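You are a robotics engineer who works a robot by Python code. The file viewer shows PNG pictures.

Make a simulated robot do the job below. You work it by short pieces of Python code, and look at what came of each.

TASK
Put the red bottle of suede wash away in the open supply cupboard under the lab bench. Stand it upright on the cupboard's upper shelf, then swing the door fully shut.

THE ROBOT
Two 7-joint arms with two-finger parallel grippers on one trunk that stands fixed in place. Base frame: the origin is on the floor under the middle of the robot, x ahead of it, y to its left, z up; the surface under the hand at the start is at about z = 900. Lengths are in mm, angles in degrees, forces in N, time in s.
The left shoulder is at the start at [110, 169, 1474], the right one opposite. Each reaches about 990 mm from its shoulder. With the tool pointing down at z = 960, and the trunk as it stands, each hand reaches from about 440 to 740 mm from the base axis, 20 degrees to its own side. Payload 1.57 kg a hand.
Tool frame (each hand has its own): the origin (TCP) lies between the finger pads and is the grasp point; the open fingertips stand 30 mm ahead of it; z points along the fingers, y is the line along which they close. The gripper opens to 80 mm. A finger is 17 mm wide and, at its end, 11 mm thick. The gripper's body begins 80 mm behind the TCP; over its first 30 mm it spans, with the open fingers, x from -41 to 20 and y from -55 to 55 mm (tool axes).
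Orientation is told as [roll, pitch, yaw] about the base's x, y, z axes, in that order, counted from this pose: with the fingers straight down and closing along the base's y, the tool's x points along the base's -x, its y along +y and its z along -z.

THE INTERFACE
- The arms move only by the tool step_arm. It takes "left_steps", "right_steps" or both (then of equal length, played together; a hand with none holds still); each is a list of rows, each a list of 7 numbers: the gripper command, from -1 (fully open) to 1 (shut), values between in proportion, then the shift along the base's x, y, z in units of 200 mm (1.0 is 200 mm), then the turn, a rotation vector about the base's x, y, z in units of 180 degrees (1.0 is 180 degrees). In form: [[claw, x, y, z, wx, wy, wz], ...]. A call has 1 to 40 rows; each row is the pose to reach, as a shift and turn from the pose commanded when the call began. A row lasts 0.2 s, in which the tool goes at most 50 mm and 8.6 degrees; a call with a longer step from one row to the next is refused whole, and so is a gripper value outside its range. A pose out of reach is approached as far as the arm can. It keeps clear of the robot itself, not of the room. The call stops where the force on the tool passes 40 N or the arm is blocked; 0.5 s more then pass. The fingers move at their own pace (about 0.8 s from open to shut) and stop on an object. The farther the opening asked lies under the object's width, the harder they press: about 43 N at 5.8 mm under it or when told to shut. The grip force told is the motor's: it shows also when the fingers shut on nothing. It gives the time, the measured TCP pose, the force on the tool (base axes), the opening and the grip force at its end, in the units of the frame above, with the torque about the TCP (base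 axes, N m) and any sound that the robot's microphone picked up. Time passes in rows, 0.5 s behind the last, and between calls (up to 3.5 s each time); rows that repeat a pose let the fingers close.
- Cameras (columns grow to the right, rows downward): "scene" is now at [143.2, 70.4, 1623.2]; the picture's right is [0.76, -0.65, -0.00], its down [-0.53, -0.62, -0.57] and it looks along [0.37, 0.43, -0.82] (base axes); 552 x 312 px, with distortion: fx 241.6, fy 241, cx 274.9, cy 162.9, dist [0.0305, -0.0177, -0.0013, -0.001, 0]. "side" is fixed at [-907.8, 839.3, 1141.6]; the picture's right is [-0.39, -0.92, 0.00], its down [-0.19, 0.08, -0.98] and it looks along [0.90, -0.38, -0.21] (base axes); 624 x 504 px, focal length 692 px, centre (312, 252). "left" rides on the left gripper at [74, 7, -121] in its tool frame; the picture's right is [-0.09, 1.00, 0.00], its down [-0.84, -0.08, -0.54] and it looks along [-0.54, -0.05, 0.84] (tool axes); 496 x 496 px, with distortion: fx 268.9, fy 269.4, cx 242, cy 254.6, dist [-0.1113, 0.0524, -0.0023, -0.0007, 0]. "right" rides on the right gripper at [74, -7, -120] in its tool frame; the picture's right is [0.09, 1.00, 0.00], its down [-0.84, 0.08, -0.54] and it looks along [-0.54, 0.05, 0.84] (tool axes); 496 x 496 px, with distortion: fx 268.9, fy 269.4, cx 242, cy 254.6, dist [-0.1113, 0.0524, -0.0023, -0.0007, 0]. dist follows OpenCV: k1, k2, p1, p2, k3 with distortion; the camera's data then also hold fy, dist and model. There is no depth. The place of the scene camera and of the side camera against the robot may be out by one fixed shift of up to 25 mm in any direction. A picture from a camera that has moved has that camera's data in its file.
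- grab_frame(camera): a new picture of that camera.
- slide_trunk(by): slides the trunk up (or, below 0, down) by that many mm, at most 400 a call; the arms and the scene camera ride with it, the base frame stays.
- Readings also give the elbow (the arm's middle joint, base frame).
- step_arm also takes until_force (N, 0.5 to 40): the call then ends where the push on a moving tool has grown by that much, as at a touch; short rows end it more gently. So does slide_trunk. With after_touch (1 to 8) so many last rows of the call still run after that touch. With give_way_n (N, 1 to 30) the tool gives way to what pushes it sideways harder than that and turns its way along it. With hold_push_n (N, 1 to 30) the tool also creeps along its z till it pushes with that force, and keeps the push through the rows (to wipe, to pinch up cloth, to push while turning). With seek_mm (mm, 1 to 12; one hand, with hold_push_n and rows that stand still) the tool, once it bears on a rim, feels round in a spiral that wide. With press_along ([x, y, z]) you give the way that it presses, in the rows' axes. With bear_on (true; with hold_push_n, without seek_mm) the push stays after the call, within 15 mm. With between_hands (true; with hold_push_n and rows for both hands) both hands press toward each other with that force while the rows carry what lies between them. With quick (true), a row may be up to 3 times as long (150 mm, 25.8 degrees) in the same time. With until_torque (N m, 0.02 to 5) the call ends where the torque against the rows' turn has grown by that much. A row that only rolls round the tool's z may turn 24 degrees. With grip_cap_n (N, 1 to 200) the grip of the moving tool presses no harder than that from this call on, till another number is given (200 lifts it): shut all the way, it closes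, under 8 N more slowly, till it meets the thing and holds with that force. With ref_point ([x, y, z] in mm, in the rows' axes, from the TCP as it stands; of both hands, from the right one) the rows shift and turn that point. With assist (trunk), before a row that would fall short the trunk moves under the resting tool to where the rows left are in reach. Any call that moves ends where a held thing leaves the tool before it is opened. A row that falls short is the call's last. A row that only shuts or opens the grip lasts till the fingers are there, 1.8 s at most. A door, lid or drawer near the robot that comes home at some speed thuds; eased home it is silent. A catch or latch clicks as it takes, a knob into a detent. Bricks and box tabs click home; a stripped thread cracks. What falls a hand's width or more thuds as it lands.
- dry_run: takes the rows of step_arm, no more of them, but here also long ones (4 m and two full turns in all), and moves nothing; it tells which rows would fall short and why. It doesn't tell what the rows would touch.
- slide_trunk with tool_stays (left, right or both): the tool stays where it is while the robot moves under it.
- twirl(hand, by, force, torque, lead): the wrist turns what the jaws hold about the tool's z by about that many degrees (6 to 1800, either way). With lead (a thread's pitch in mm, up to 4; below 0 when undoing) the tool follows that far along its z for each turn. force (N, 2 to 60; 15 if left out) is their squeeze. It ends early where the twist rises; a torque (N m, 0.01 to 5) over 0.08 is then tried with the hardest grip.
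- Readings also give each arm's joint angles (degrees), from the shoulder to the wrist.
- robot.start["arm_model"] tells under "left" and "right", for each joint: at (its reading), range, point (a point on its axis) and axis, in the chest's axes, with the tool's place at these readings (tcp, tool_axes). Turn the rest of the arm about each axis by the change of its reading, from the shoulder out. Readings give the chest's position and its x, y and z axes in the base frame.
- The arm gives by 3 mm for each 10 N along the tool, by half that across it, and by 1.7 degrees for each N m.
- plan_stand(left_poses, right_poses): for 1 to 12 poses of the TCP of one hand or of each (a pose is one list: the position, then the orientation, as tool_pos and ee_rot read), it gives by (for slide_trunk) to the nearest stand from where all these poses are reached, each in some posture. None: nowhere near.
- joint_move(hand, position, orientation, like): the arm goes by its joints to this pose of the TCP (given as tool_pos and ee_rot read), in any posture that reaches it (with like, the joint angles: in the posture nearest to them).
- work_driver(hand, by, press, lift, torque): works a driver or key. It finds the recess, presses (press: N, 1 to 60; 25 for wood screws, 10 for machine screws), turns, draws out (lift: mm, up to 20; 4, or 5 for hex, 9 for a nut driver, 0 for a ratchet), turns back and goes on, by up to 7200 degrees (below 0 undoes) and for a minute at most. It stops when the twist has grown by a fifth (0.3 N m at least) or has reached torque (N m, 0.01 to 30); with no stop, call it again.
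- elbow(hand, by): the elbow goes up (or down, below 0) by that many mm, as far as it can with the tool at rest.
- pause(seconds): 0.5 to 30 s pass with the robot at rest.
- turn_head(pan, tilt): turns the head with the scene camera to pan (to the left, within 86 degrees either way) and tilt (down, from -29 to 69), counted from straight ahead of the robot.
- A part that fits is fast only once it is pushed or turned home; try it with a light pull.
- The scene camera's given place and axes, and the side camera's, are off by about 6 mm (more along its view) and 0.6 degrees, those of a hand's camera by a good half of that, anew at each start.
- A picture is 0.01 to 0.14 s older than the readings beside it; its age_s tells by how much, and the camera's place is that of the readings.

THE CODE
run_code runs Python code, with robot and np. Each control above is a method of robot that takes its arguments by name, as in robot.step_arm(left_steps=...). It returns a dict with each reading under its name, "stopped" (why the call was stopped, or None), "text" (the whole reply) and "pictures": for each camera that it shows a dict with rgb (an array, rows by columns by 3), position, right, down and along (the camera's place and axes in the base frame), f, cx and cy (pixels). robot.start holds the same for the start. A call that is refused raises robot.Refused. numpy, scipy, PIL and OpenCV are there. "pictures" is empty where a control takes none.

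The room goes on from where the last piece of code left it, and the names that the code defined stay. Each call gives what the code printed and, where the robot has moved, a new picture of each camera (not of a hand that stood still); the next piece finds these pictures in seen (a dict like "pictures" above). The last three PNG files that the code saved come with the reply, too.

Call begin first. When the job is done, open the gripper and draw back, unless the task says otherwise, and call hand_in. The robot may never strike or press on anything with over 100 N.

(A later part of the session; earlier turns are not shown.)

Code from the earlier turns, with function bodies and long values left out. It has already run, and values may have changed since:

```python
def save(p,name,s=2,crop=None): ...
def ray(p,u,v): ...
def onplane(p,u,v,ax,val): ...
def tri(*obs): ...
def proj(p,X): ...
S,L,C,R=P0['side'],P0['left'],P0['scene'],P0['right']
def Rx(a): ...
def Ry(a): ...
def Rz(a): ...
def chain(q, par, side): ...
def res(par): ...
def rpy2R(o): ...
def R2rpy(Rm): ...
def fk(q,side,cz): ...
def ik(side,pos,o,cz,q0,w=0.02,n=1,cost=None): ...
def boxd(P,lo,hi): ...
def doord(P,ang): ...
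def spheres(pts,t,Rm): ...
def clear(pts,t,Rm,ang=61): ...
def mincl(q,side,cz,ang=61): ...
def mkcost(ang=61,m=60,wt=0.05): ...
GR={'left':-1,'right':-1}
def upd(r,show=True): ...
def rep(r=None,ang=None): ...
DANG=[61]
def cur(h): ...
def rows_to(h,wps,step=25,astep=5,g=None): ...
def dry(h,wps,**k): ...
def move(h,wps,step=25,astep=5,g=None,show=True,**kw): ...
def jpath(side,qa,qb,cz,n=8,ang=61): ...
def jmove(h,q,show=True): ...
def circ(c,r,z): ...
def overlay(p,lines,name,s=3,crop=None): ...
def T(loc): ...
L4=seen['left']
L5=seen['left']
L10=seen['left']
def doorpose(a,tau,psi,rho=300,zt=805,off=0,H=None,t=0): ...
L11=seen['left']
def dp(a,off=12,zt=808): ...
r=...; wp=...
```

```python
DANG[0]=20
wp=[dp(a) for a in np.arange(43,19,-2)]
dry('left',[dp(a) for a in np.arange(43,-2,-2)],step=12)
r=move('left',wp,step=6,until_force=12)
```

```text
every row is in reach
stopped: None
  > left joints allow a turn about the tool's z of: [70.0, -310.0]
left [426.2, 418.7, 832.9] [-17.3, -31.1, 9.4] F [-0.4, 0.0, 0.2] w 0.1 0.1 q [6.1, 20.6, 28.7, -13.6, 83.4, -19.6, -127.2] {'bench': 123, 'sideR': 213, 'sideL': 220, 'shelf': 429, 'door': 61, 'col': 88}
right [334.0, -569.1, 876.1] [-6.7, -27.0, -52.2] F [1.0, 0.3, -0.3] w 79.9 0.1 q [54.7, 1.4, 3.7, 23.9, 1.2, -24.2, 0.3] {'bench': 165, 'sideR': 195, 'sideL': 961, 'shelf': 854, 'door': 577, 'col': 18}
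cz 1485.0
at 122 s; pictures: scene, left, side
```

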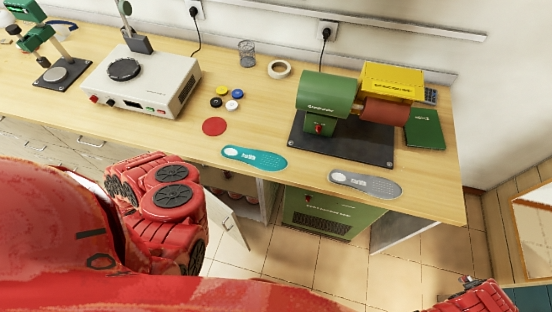

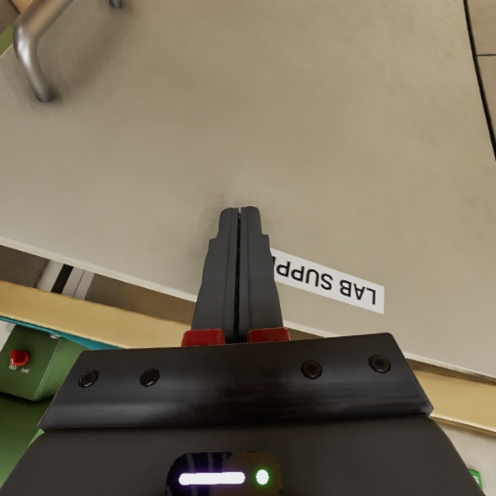

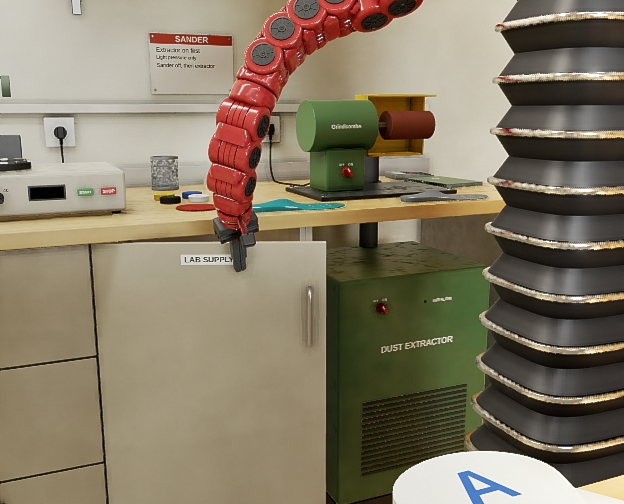

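```python
DANG[0]=4
wp=[dp(a,off=10) for a in np.arange(20,3,-1)]
r=move('left',wp,step=4,until_force=10)
```

```text
stopped: None
  > left joints allow a turn about the tool's z of: [70.0, -320.0]
left [513.2, 389.0, 828.2] [-9.3, -44.7, 9.1] F [-0.5, -0.2, -0.3] w 0.1 0.1 q [-12.2, 18.0, 27.0, -14.3, 122.9, -20.3, -138.4] {'bench': 52, 'sideR': 130, 'sideL': 232, 'shelf': 395, 'door': 65, 'col': 58}
right [332.6, -570.0, 876.9] [-6.7, -27.0, -52.2] F [-0.8, 0.5, 0.9] w 79.9 0.0 q [54.8, 1.4, 3.7, 24.0, 1.2, -24.4, 0.2] {'bench': 166, 'sideR': 195, 'sideL': 961, 'shelf': 853, 'door': 621, 'col': 18}
cz 1483.6
at 129 s; pictures: scene, left, side
```

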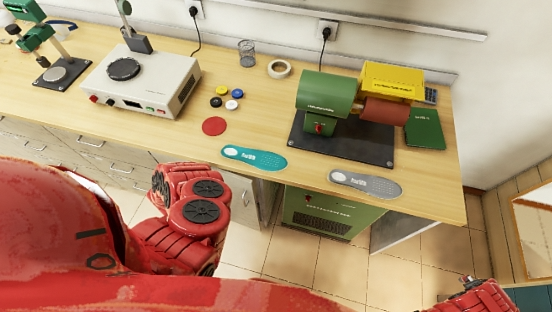

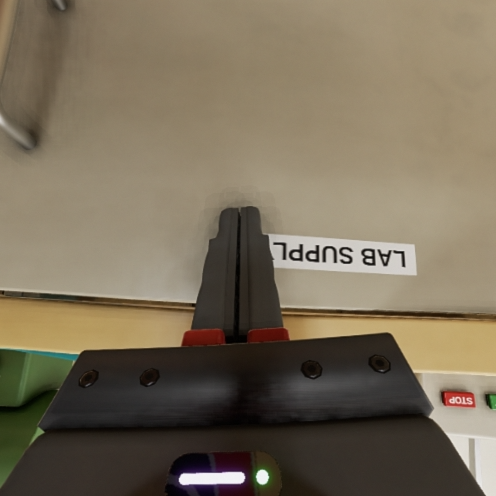

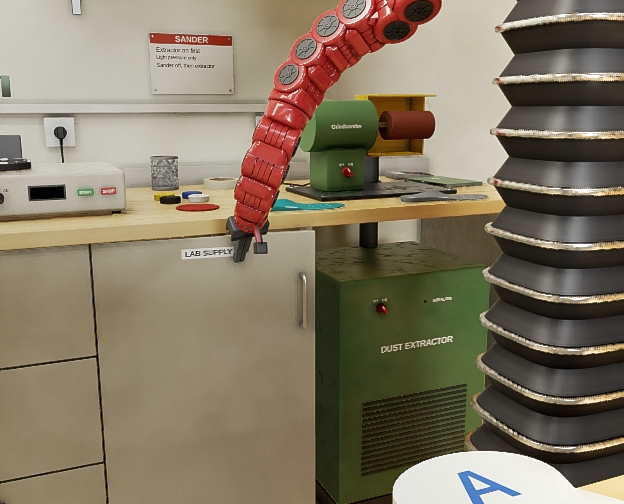

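```python
DANG[0]=0
p,Rm=cur('left')
wp=[(p+[42,-1,-6],None)]
dry('left',wp,step=1.5)
r=move('left',wp,step=1.5,until_force=9)
print(robot.pause(seconds=1)['text'])
```

```text
every row is in reach
stopped: stopped in row 28 (left hand): the force on the tool changed by as much as was asked; the commanded pose now lies on the row's line, as far along as the tool got
  > left joints allow a turn about the tool's z of: [70.0, -340.0]
  > heard: click
  > stopped in row 28 (left hand): the force on the tool changed by as much as was asked; the commanded pose now lies on the row's line, as far along as the tool got
left [546.6, 387.9, 823.2] [-9.2, -44.5, 9.1] F [-2.2, 0.8, 0.2] w 0.0 0.1 q [-8.8, 17.6, 23.6, -11.9, 122.7, -18.2, -132.9] {'bench': 19, 'sideR': 109, 'sideL': 225, 'shelf': 379, 'door': 53, 'col': 61}
right [332.6, -570.0, 876.9] [-6.7, -27.0, -52.2] F [-1.0, -0.4, 0.7] w 79.9 0.1 q [54.8, 1.4, 3.6, 24.0, 1.2, -24.4, 0.2] {'bench': 165, 'sideR': 194, 'sideL': 961, 'shelf': 853, 'door': 639, 'col': 18}
cz 1483.6
t: 136.6
left_tool_pos: [546.7, 387.9, 823.2]
left_ee_rot: [-9.2, -44.5, 9.1]
left_wrist_force: [-2.6, -0.9, -0.7]
left_mean force: [-2.96, 0.0, -0.14]
left_torque: [-0.01, 0.07, -0.03]
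left_gripper_width: 0.0
left_finger_force: 0.1
left_joint angles: [-8.8, 17.7, 23.6, -11.9, 122.7, -18.1, -132.9]
left_elbow: [349.1, 314.9, 1173.5]
right_tool_pos: [332.5, -569.9, 876.9]
right_ee_rot: [-6.7, -27.0, -52.2]
right_wrist_force: [-0.4, -0.7, 0.2]
right_mean force: [0.41, -0.14, -0.05]
right_torque: [0.01, 0.02, 0.0]
right_gripper_width: 79.9
right_finger_force: 0.0
right_joint angles: [54.8, 1.4, 3.7, 24.0, 1.2, -24.4, 0.2]
right_elbow: [172.7, -302.5, 1096.6]
trunk travel left (down, up): [-882.0, 8.0]
chest position: [3.2, 0.1, 1483.6]
chest axes: [[1.0, 0.0, -0.0016], [0.0, 1.0, 0.0001], [0.0016, -0.0001, 1.0]]
head pan, tilt: [15.0, 59.9]
at 137 s; pictures: scene, left, side
```

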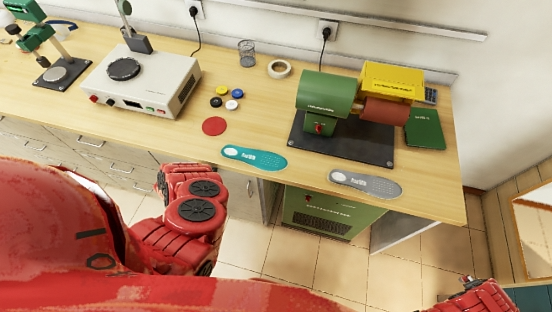

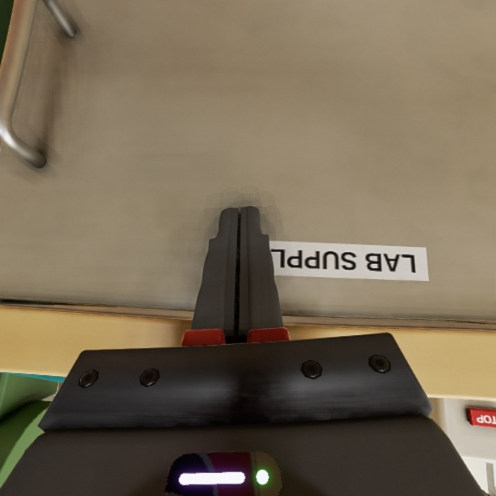

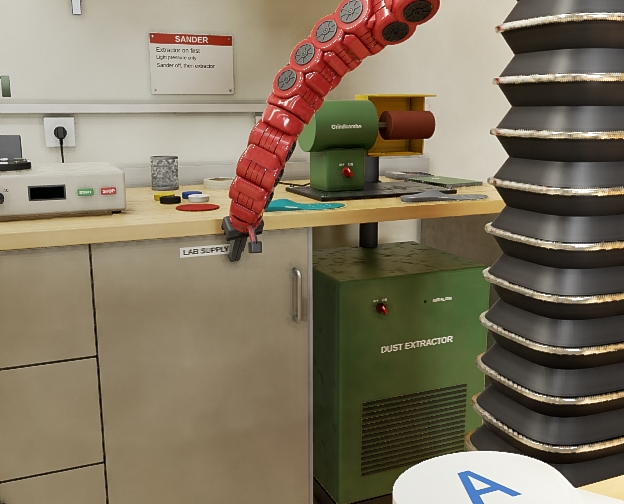

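```python
La=seen['left']
p,Rm=cur('left')
wp=[(p+[-40,0,5],None),([440,410,900],[-12,-32,9])]
dry('left',wp,step=12)
r=move('left',wp,step=12)
GR['left']=-1
r=upd(robot.step_arm(left_steps=[[-1,0,0,0,0,0,0]]*2,grip_cap_n=200),False)
r=upd(robot.pause(seconds=3))
for c in ('left','side'):
    pp=robot.grab_frame(camera=c)['pictures'][c]; save(pp,c+'.png',2)
```

```text
left hand would fall short: row 11, 12, 13 (row 11: joint 3, 4 at its end (1 is at the shoulder); short by 10.0 mm and 1.0 degrees; another posture of the arm reaches the last pose; with assist the robot looks for a place from which the rows are in reach)
stopped: None
  > left hand out of reach, approached as far as the arm can: row 11 (row 11: joint 3, 4 at its end (1 is at the shoulder); short by 11.0 mm and 1.0 degrees)
  > left joints allow a turn about the tool's z of: [30.0, -320.0]
left [463.0, 404.1, 876.5] [-11.7, -36.5, 9.4] F [0.0, 0.1, 0.4] w 0.1 0.1 q [117.9, 22.8, -36.0, -16.6, 106.0, -4.2, -149.6] {'bench': 105, 'sideR': 189, 'sideL': 239, 'shelf': 457, 'door': 144, 'col': 82}
right [332.3, -569.6, 877.1] [-6.7, -27.0, -52.2] F [0.4, 0.0, -0.3] w 79.9 0.2 q [54.7, 1.4, 3.7, 23.9, 1.2, -24.3, 0.3] {'bench': 165, 'sideR': 194, 'sideL': 961, 'shelf': 853, 'door': 640, 'col': 18}
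cz 1483.9
stopped: None
left [463.2, 404.0, 876.9] [-11.7, -36.2, 9.4] F [0.2, 0.0, 0.3] w 80.3 0.0 q [117.4, 22.9, -35.9, -16.6, 105.9, -4.2, -149.2] {'bench': 105, 'sideR': 189, 'sideL': 238, 'shelf': 457, 'door': 144, 'col': 83}
right [332.5, -569.5, 877.1] [-6.7, -27.0, -52.2] F [-0.4, -0.4, -0.2] w 79.9 0.0 q [54.7, 1.4, 3.7, 23.9, 1.2, -24.3, 0.3] {'bench': 165, 'sideR': 194, 'sideL': 961, 'shelf': 853, 'door': 640, 'col': 18}
cz 1483.9
at 147 s; pictures: scene, left, side, left.png, side.png
```

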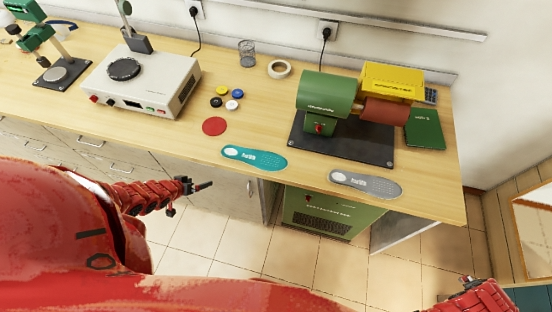

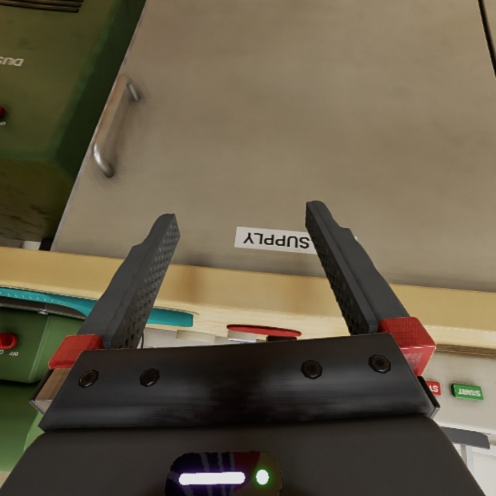

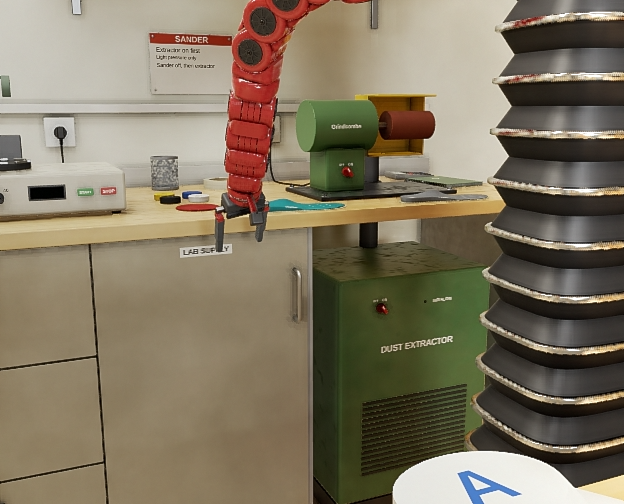

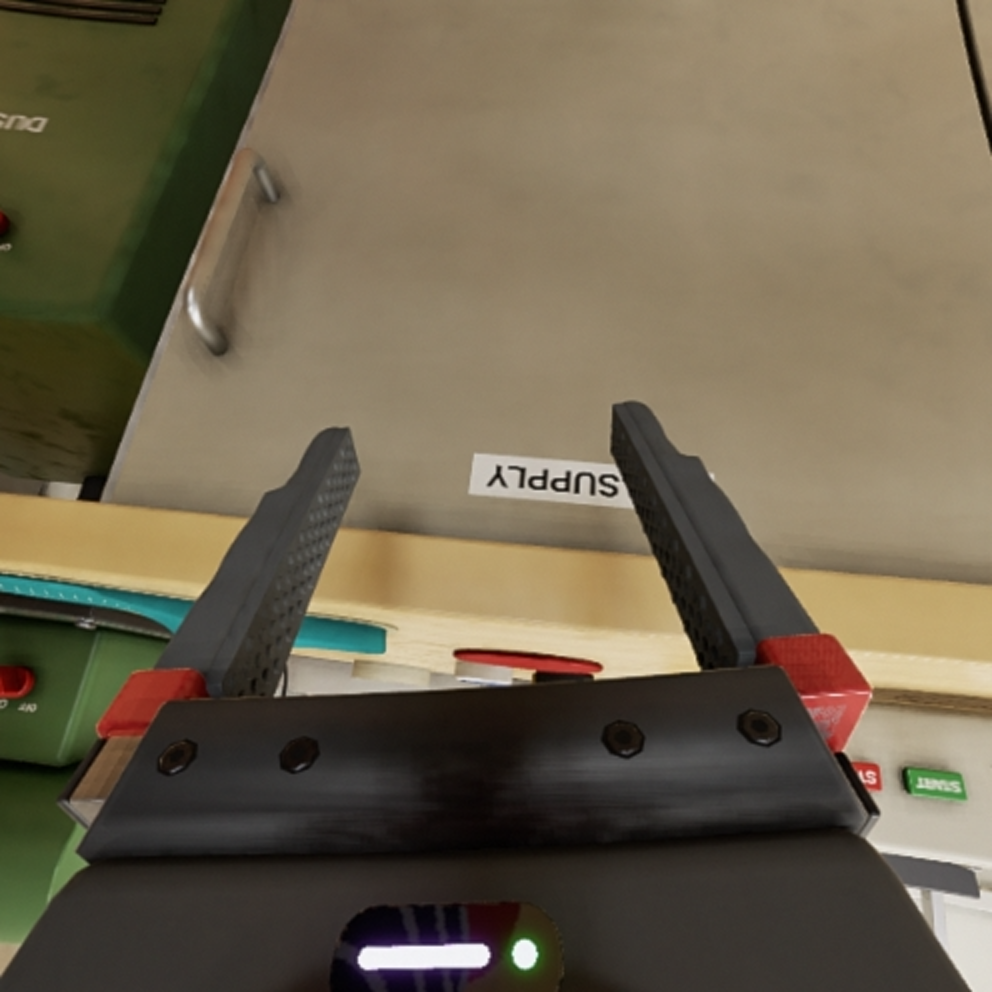

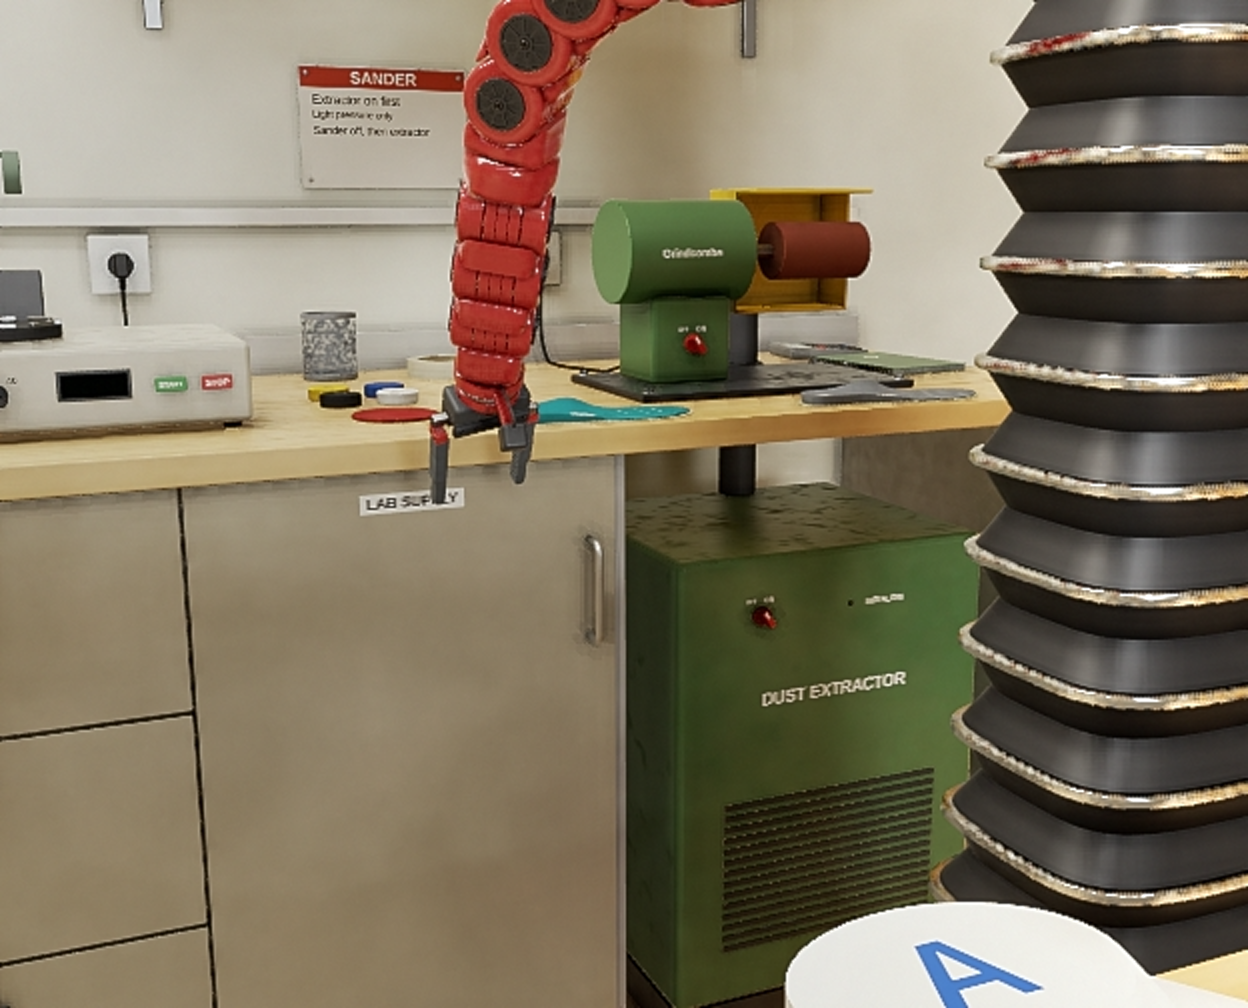

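```python
Sa=seen['side']
p,Rm=cur('left'); sh=np.array([109,167,0])
wp=[(sh+Rz(np.radians(a))@(p-sh),R2rpy(Rz(np.radians(a))@Rm)) for a in np.arange(2,19,2)]
t=robot.dry_run(left_steps=rows_to('left',wp))['text']; print(t)
if 'every row' in t: r=move('left',wp)
Sb=robot.grab_frame(camera='side')['pictures']['side']; Hb=robot.grab_frame(camera='scene')['pictures']['scene']
save(Hb,'a.png',5,(90,130,300,240))
print('door bottom edge vs drawers',[onplane(Hb,u,v,2,100) for u,v in [(188,204),(260,225)]])
```

```text
every row is in reach
stopped: None
  > left joints allow a turn about the tool's z of: [40.0, -320.0]
left [371.7, 502.3, 873.6] [-11.5, -36.5, 27.3] F [0.2, -0.2, -0.2] w 80.3 0.0 q [135.8, 22.7, -35.7, -16.6, 105.6, -4.2, -149.9] {'bench': 182, 'sideR': 296, 'sideL': 243, 'shelf': 501, 'door': 219, 'col': 55}
right [333.4, -568.7, 878.8] [-6.7, -27.0, -52.2] F [-0.3, -0.8, 0.2] w 79.9 0.1 q [54.6, 1.4, 3.7, 23.9, 1.2, -24.3, 0.4] {'bench': 164, 'sideR': 194, 'sideL': 961, 'shelf': 853, 'door': 640, 'col': 18}
cz 1483.9
door bottom edge vs drawers [array([581.3, 762.6, 100. ]), array([569. , 234.6, 100. ])]
at 150 s; pictures: scene, left, side, a.png
```

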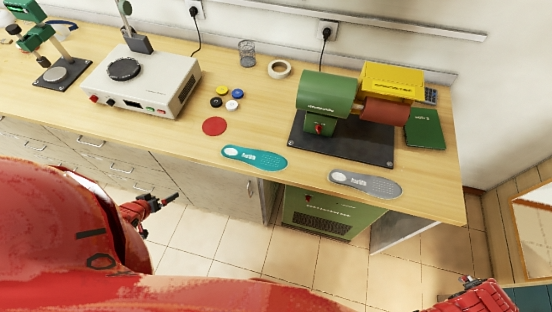

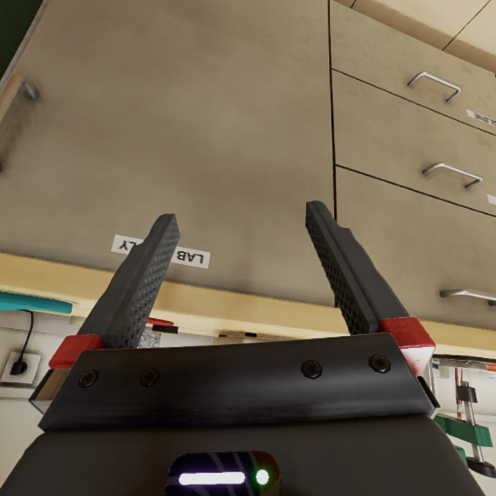

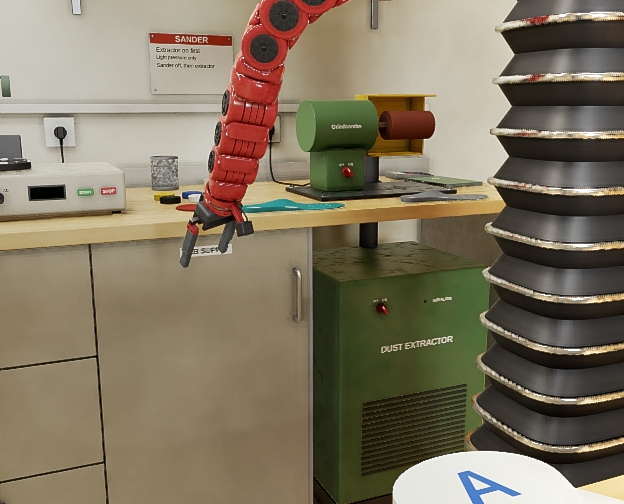

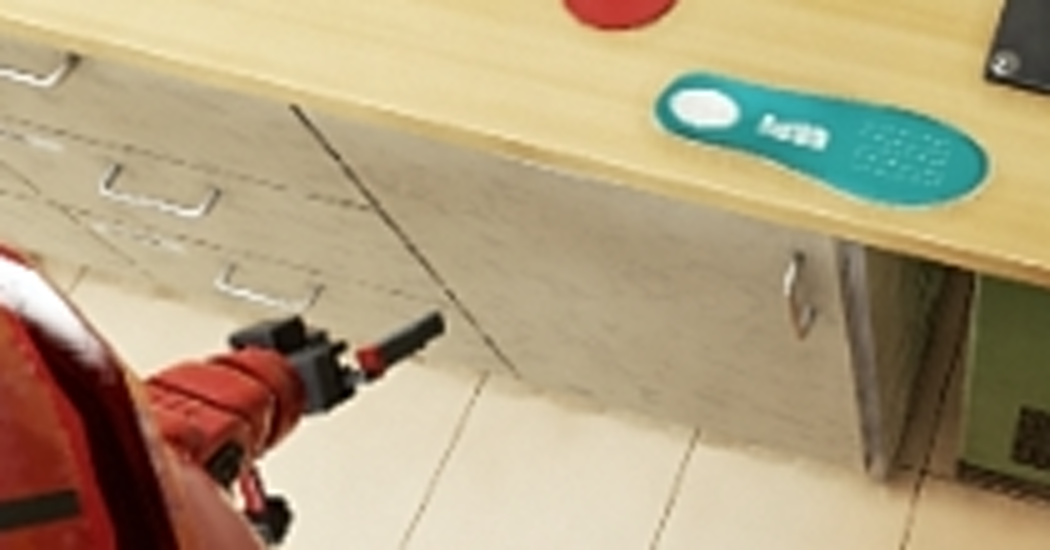

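Request:
hand_in()

```text
Handed in.
```

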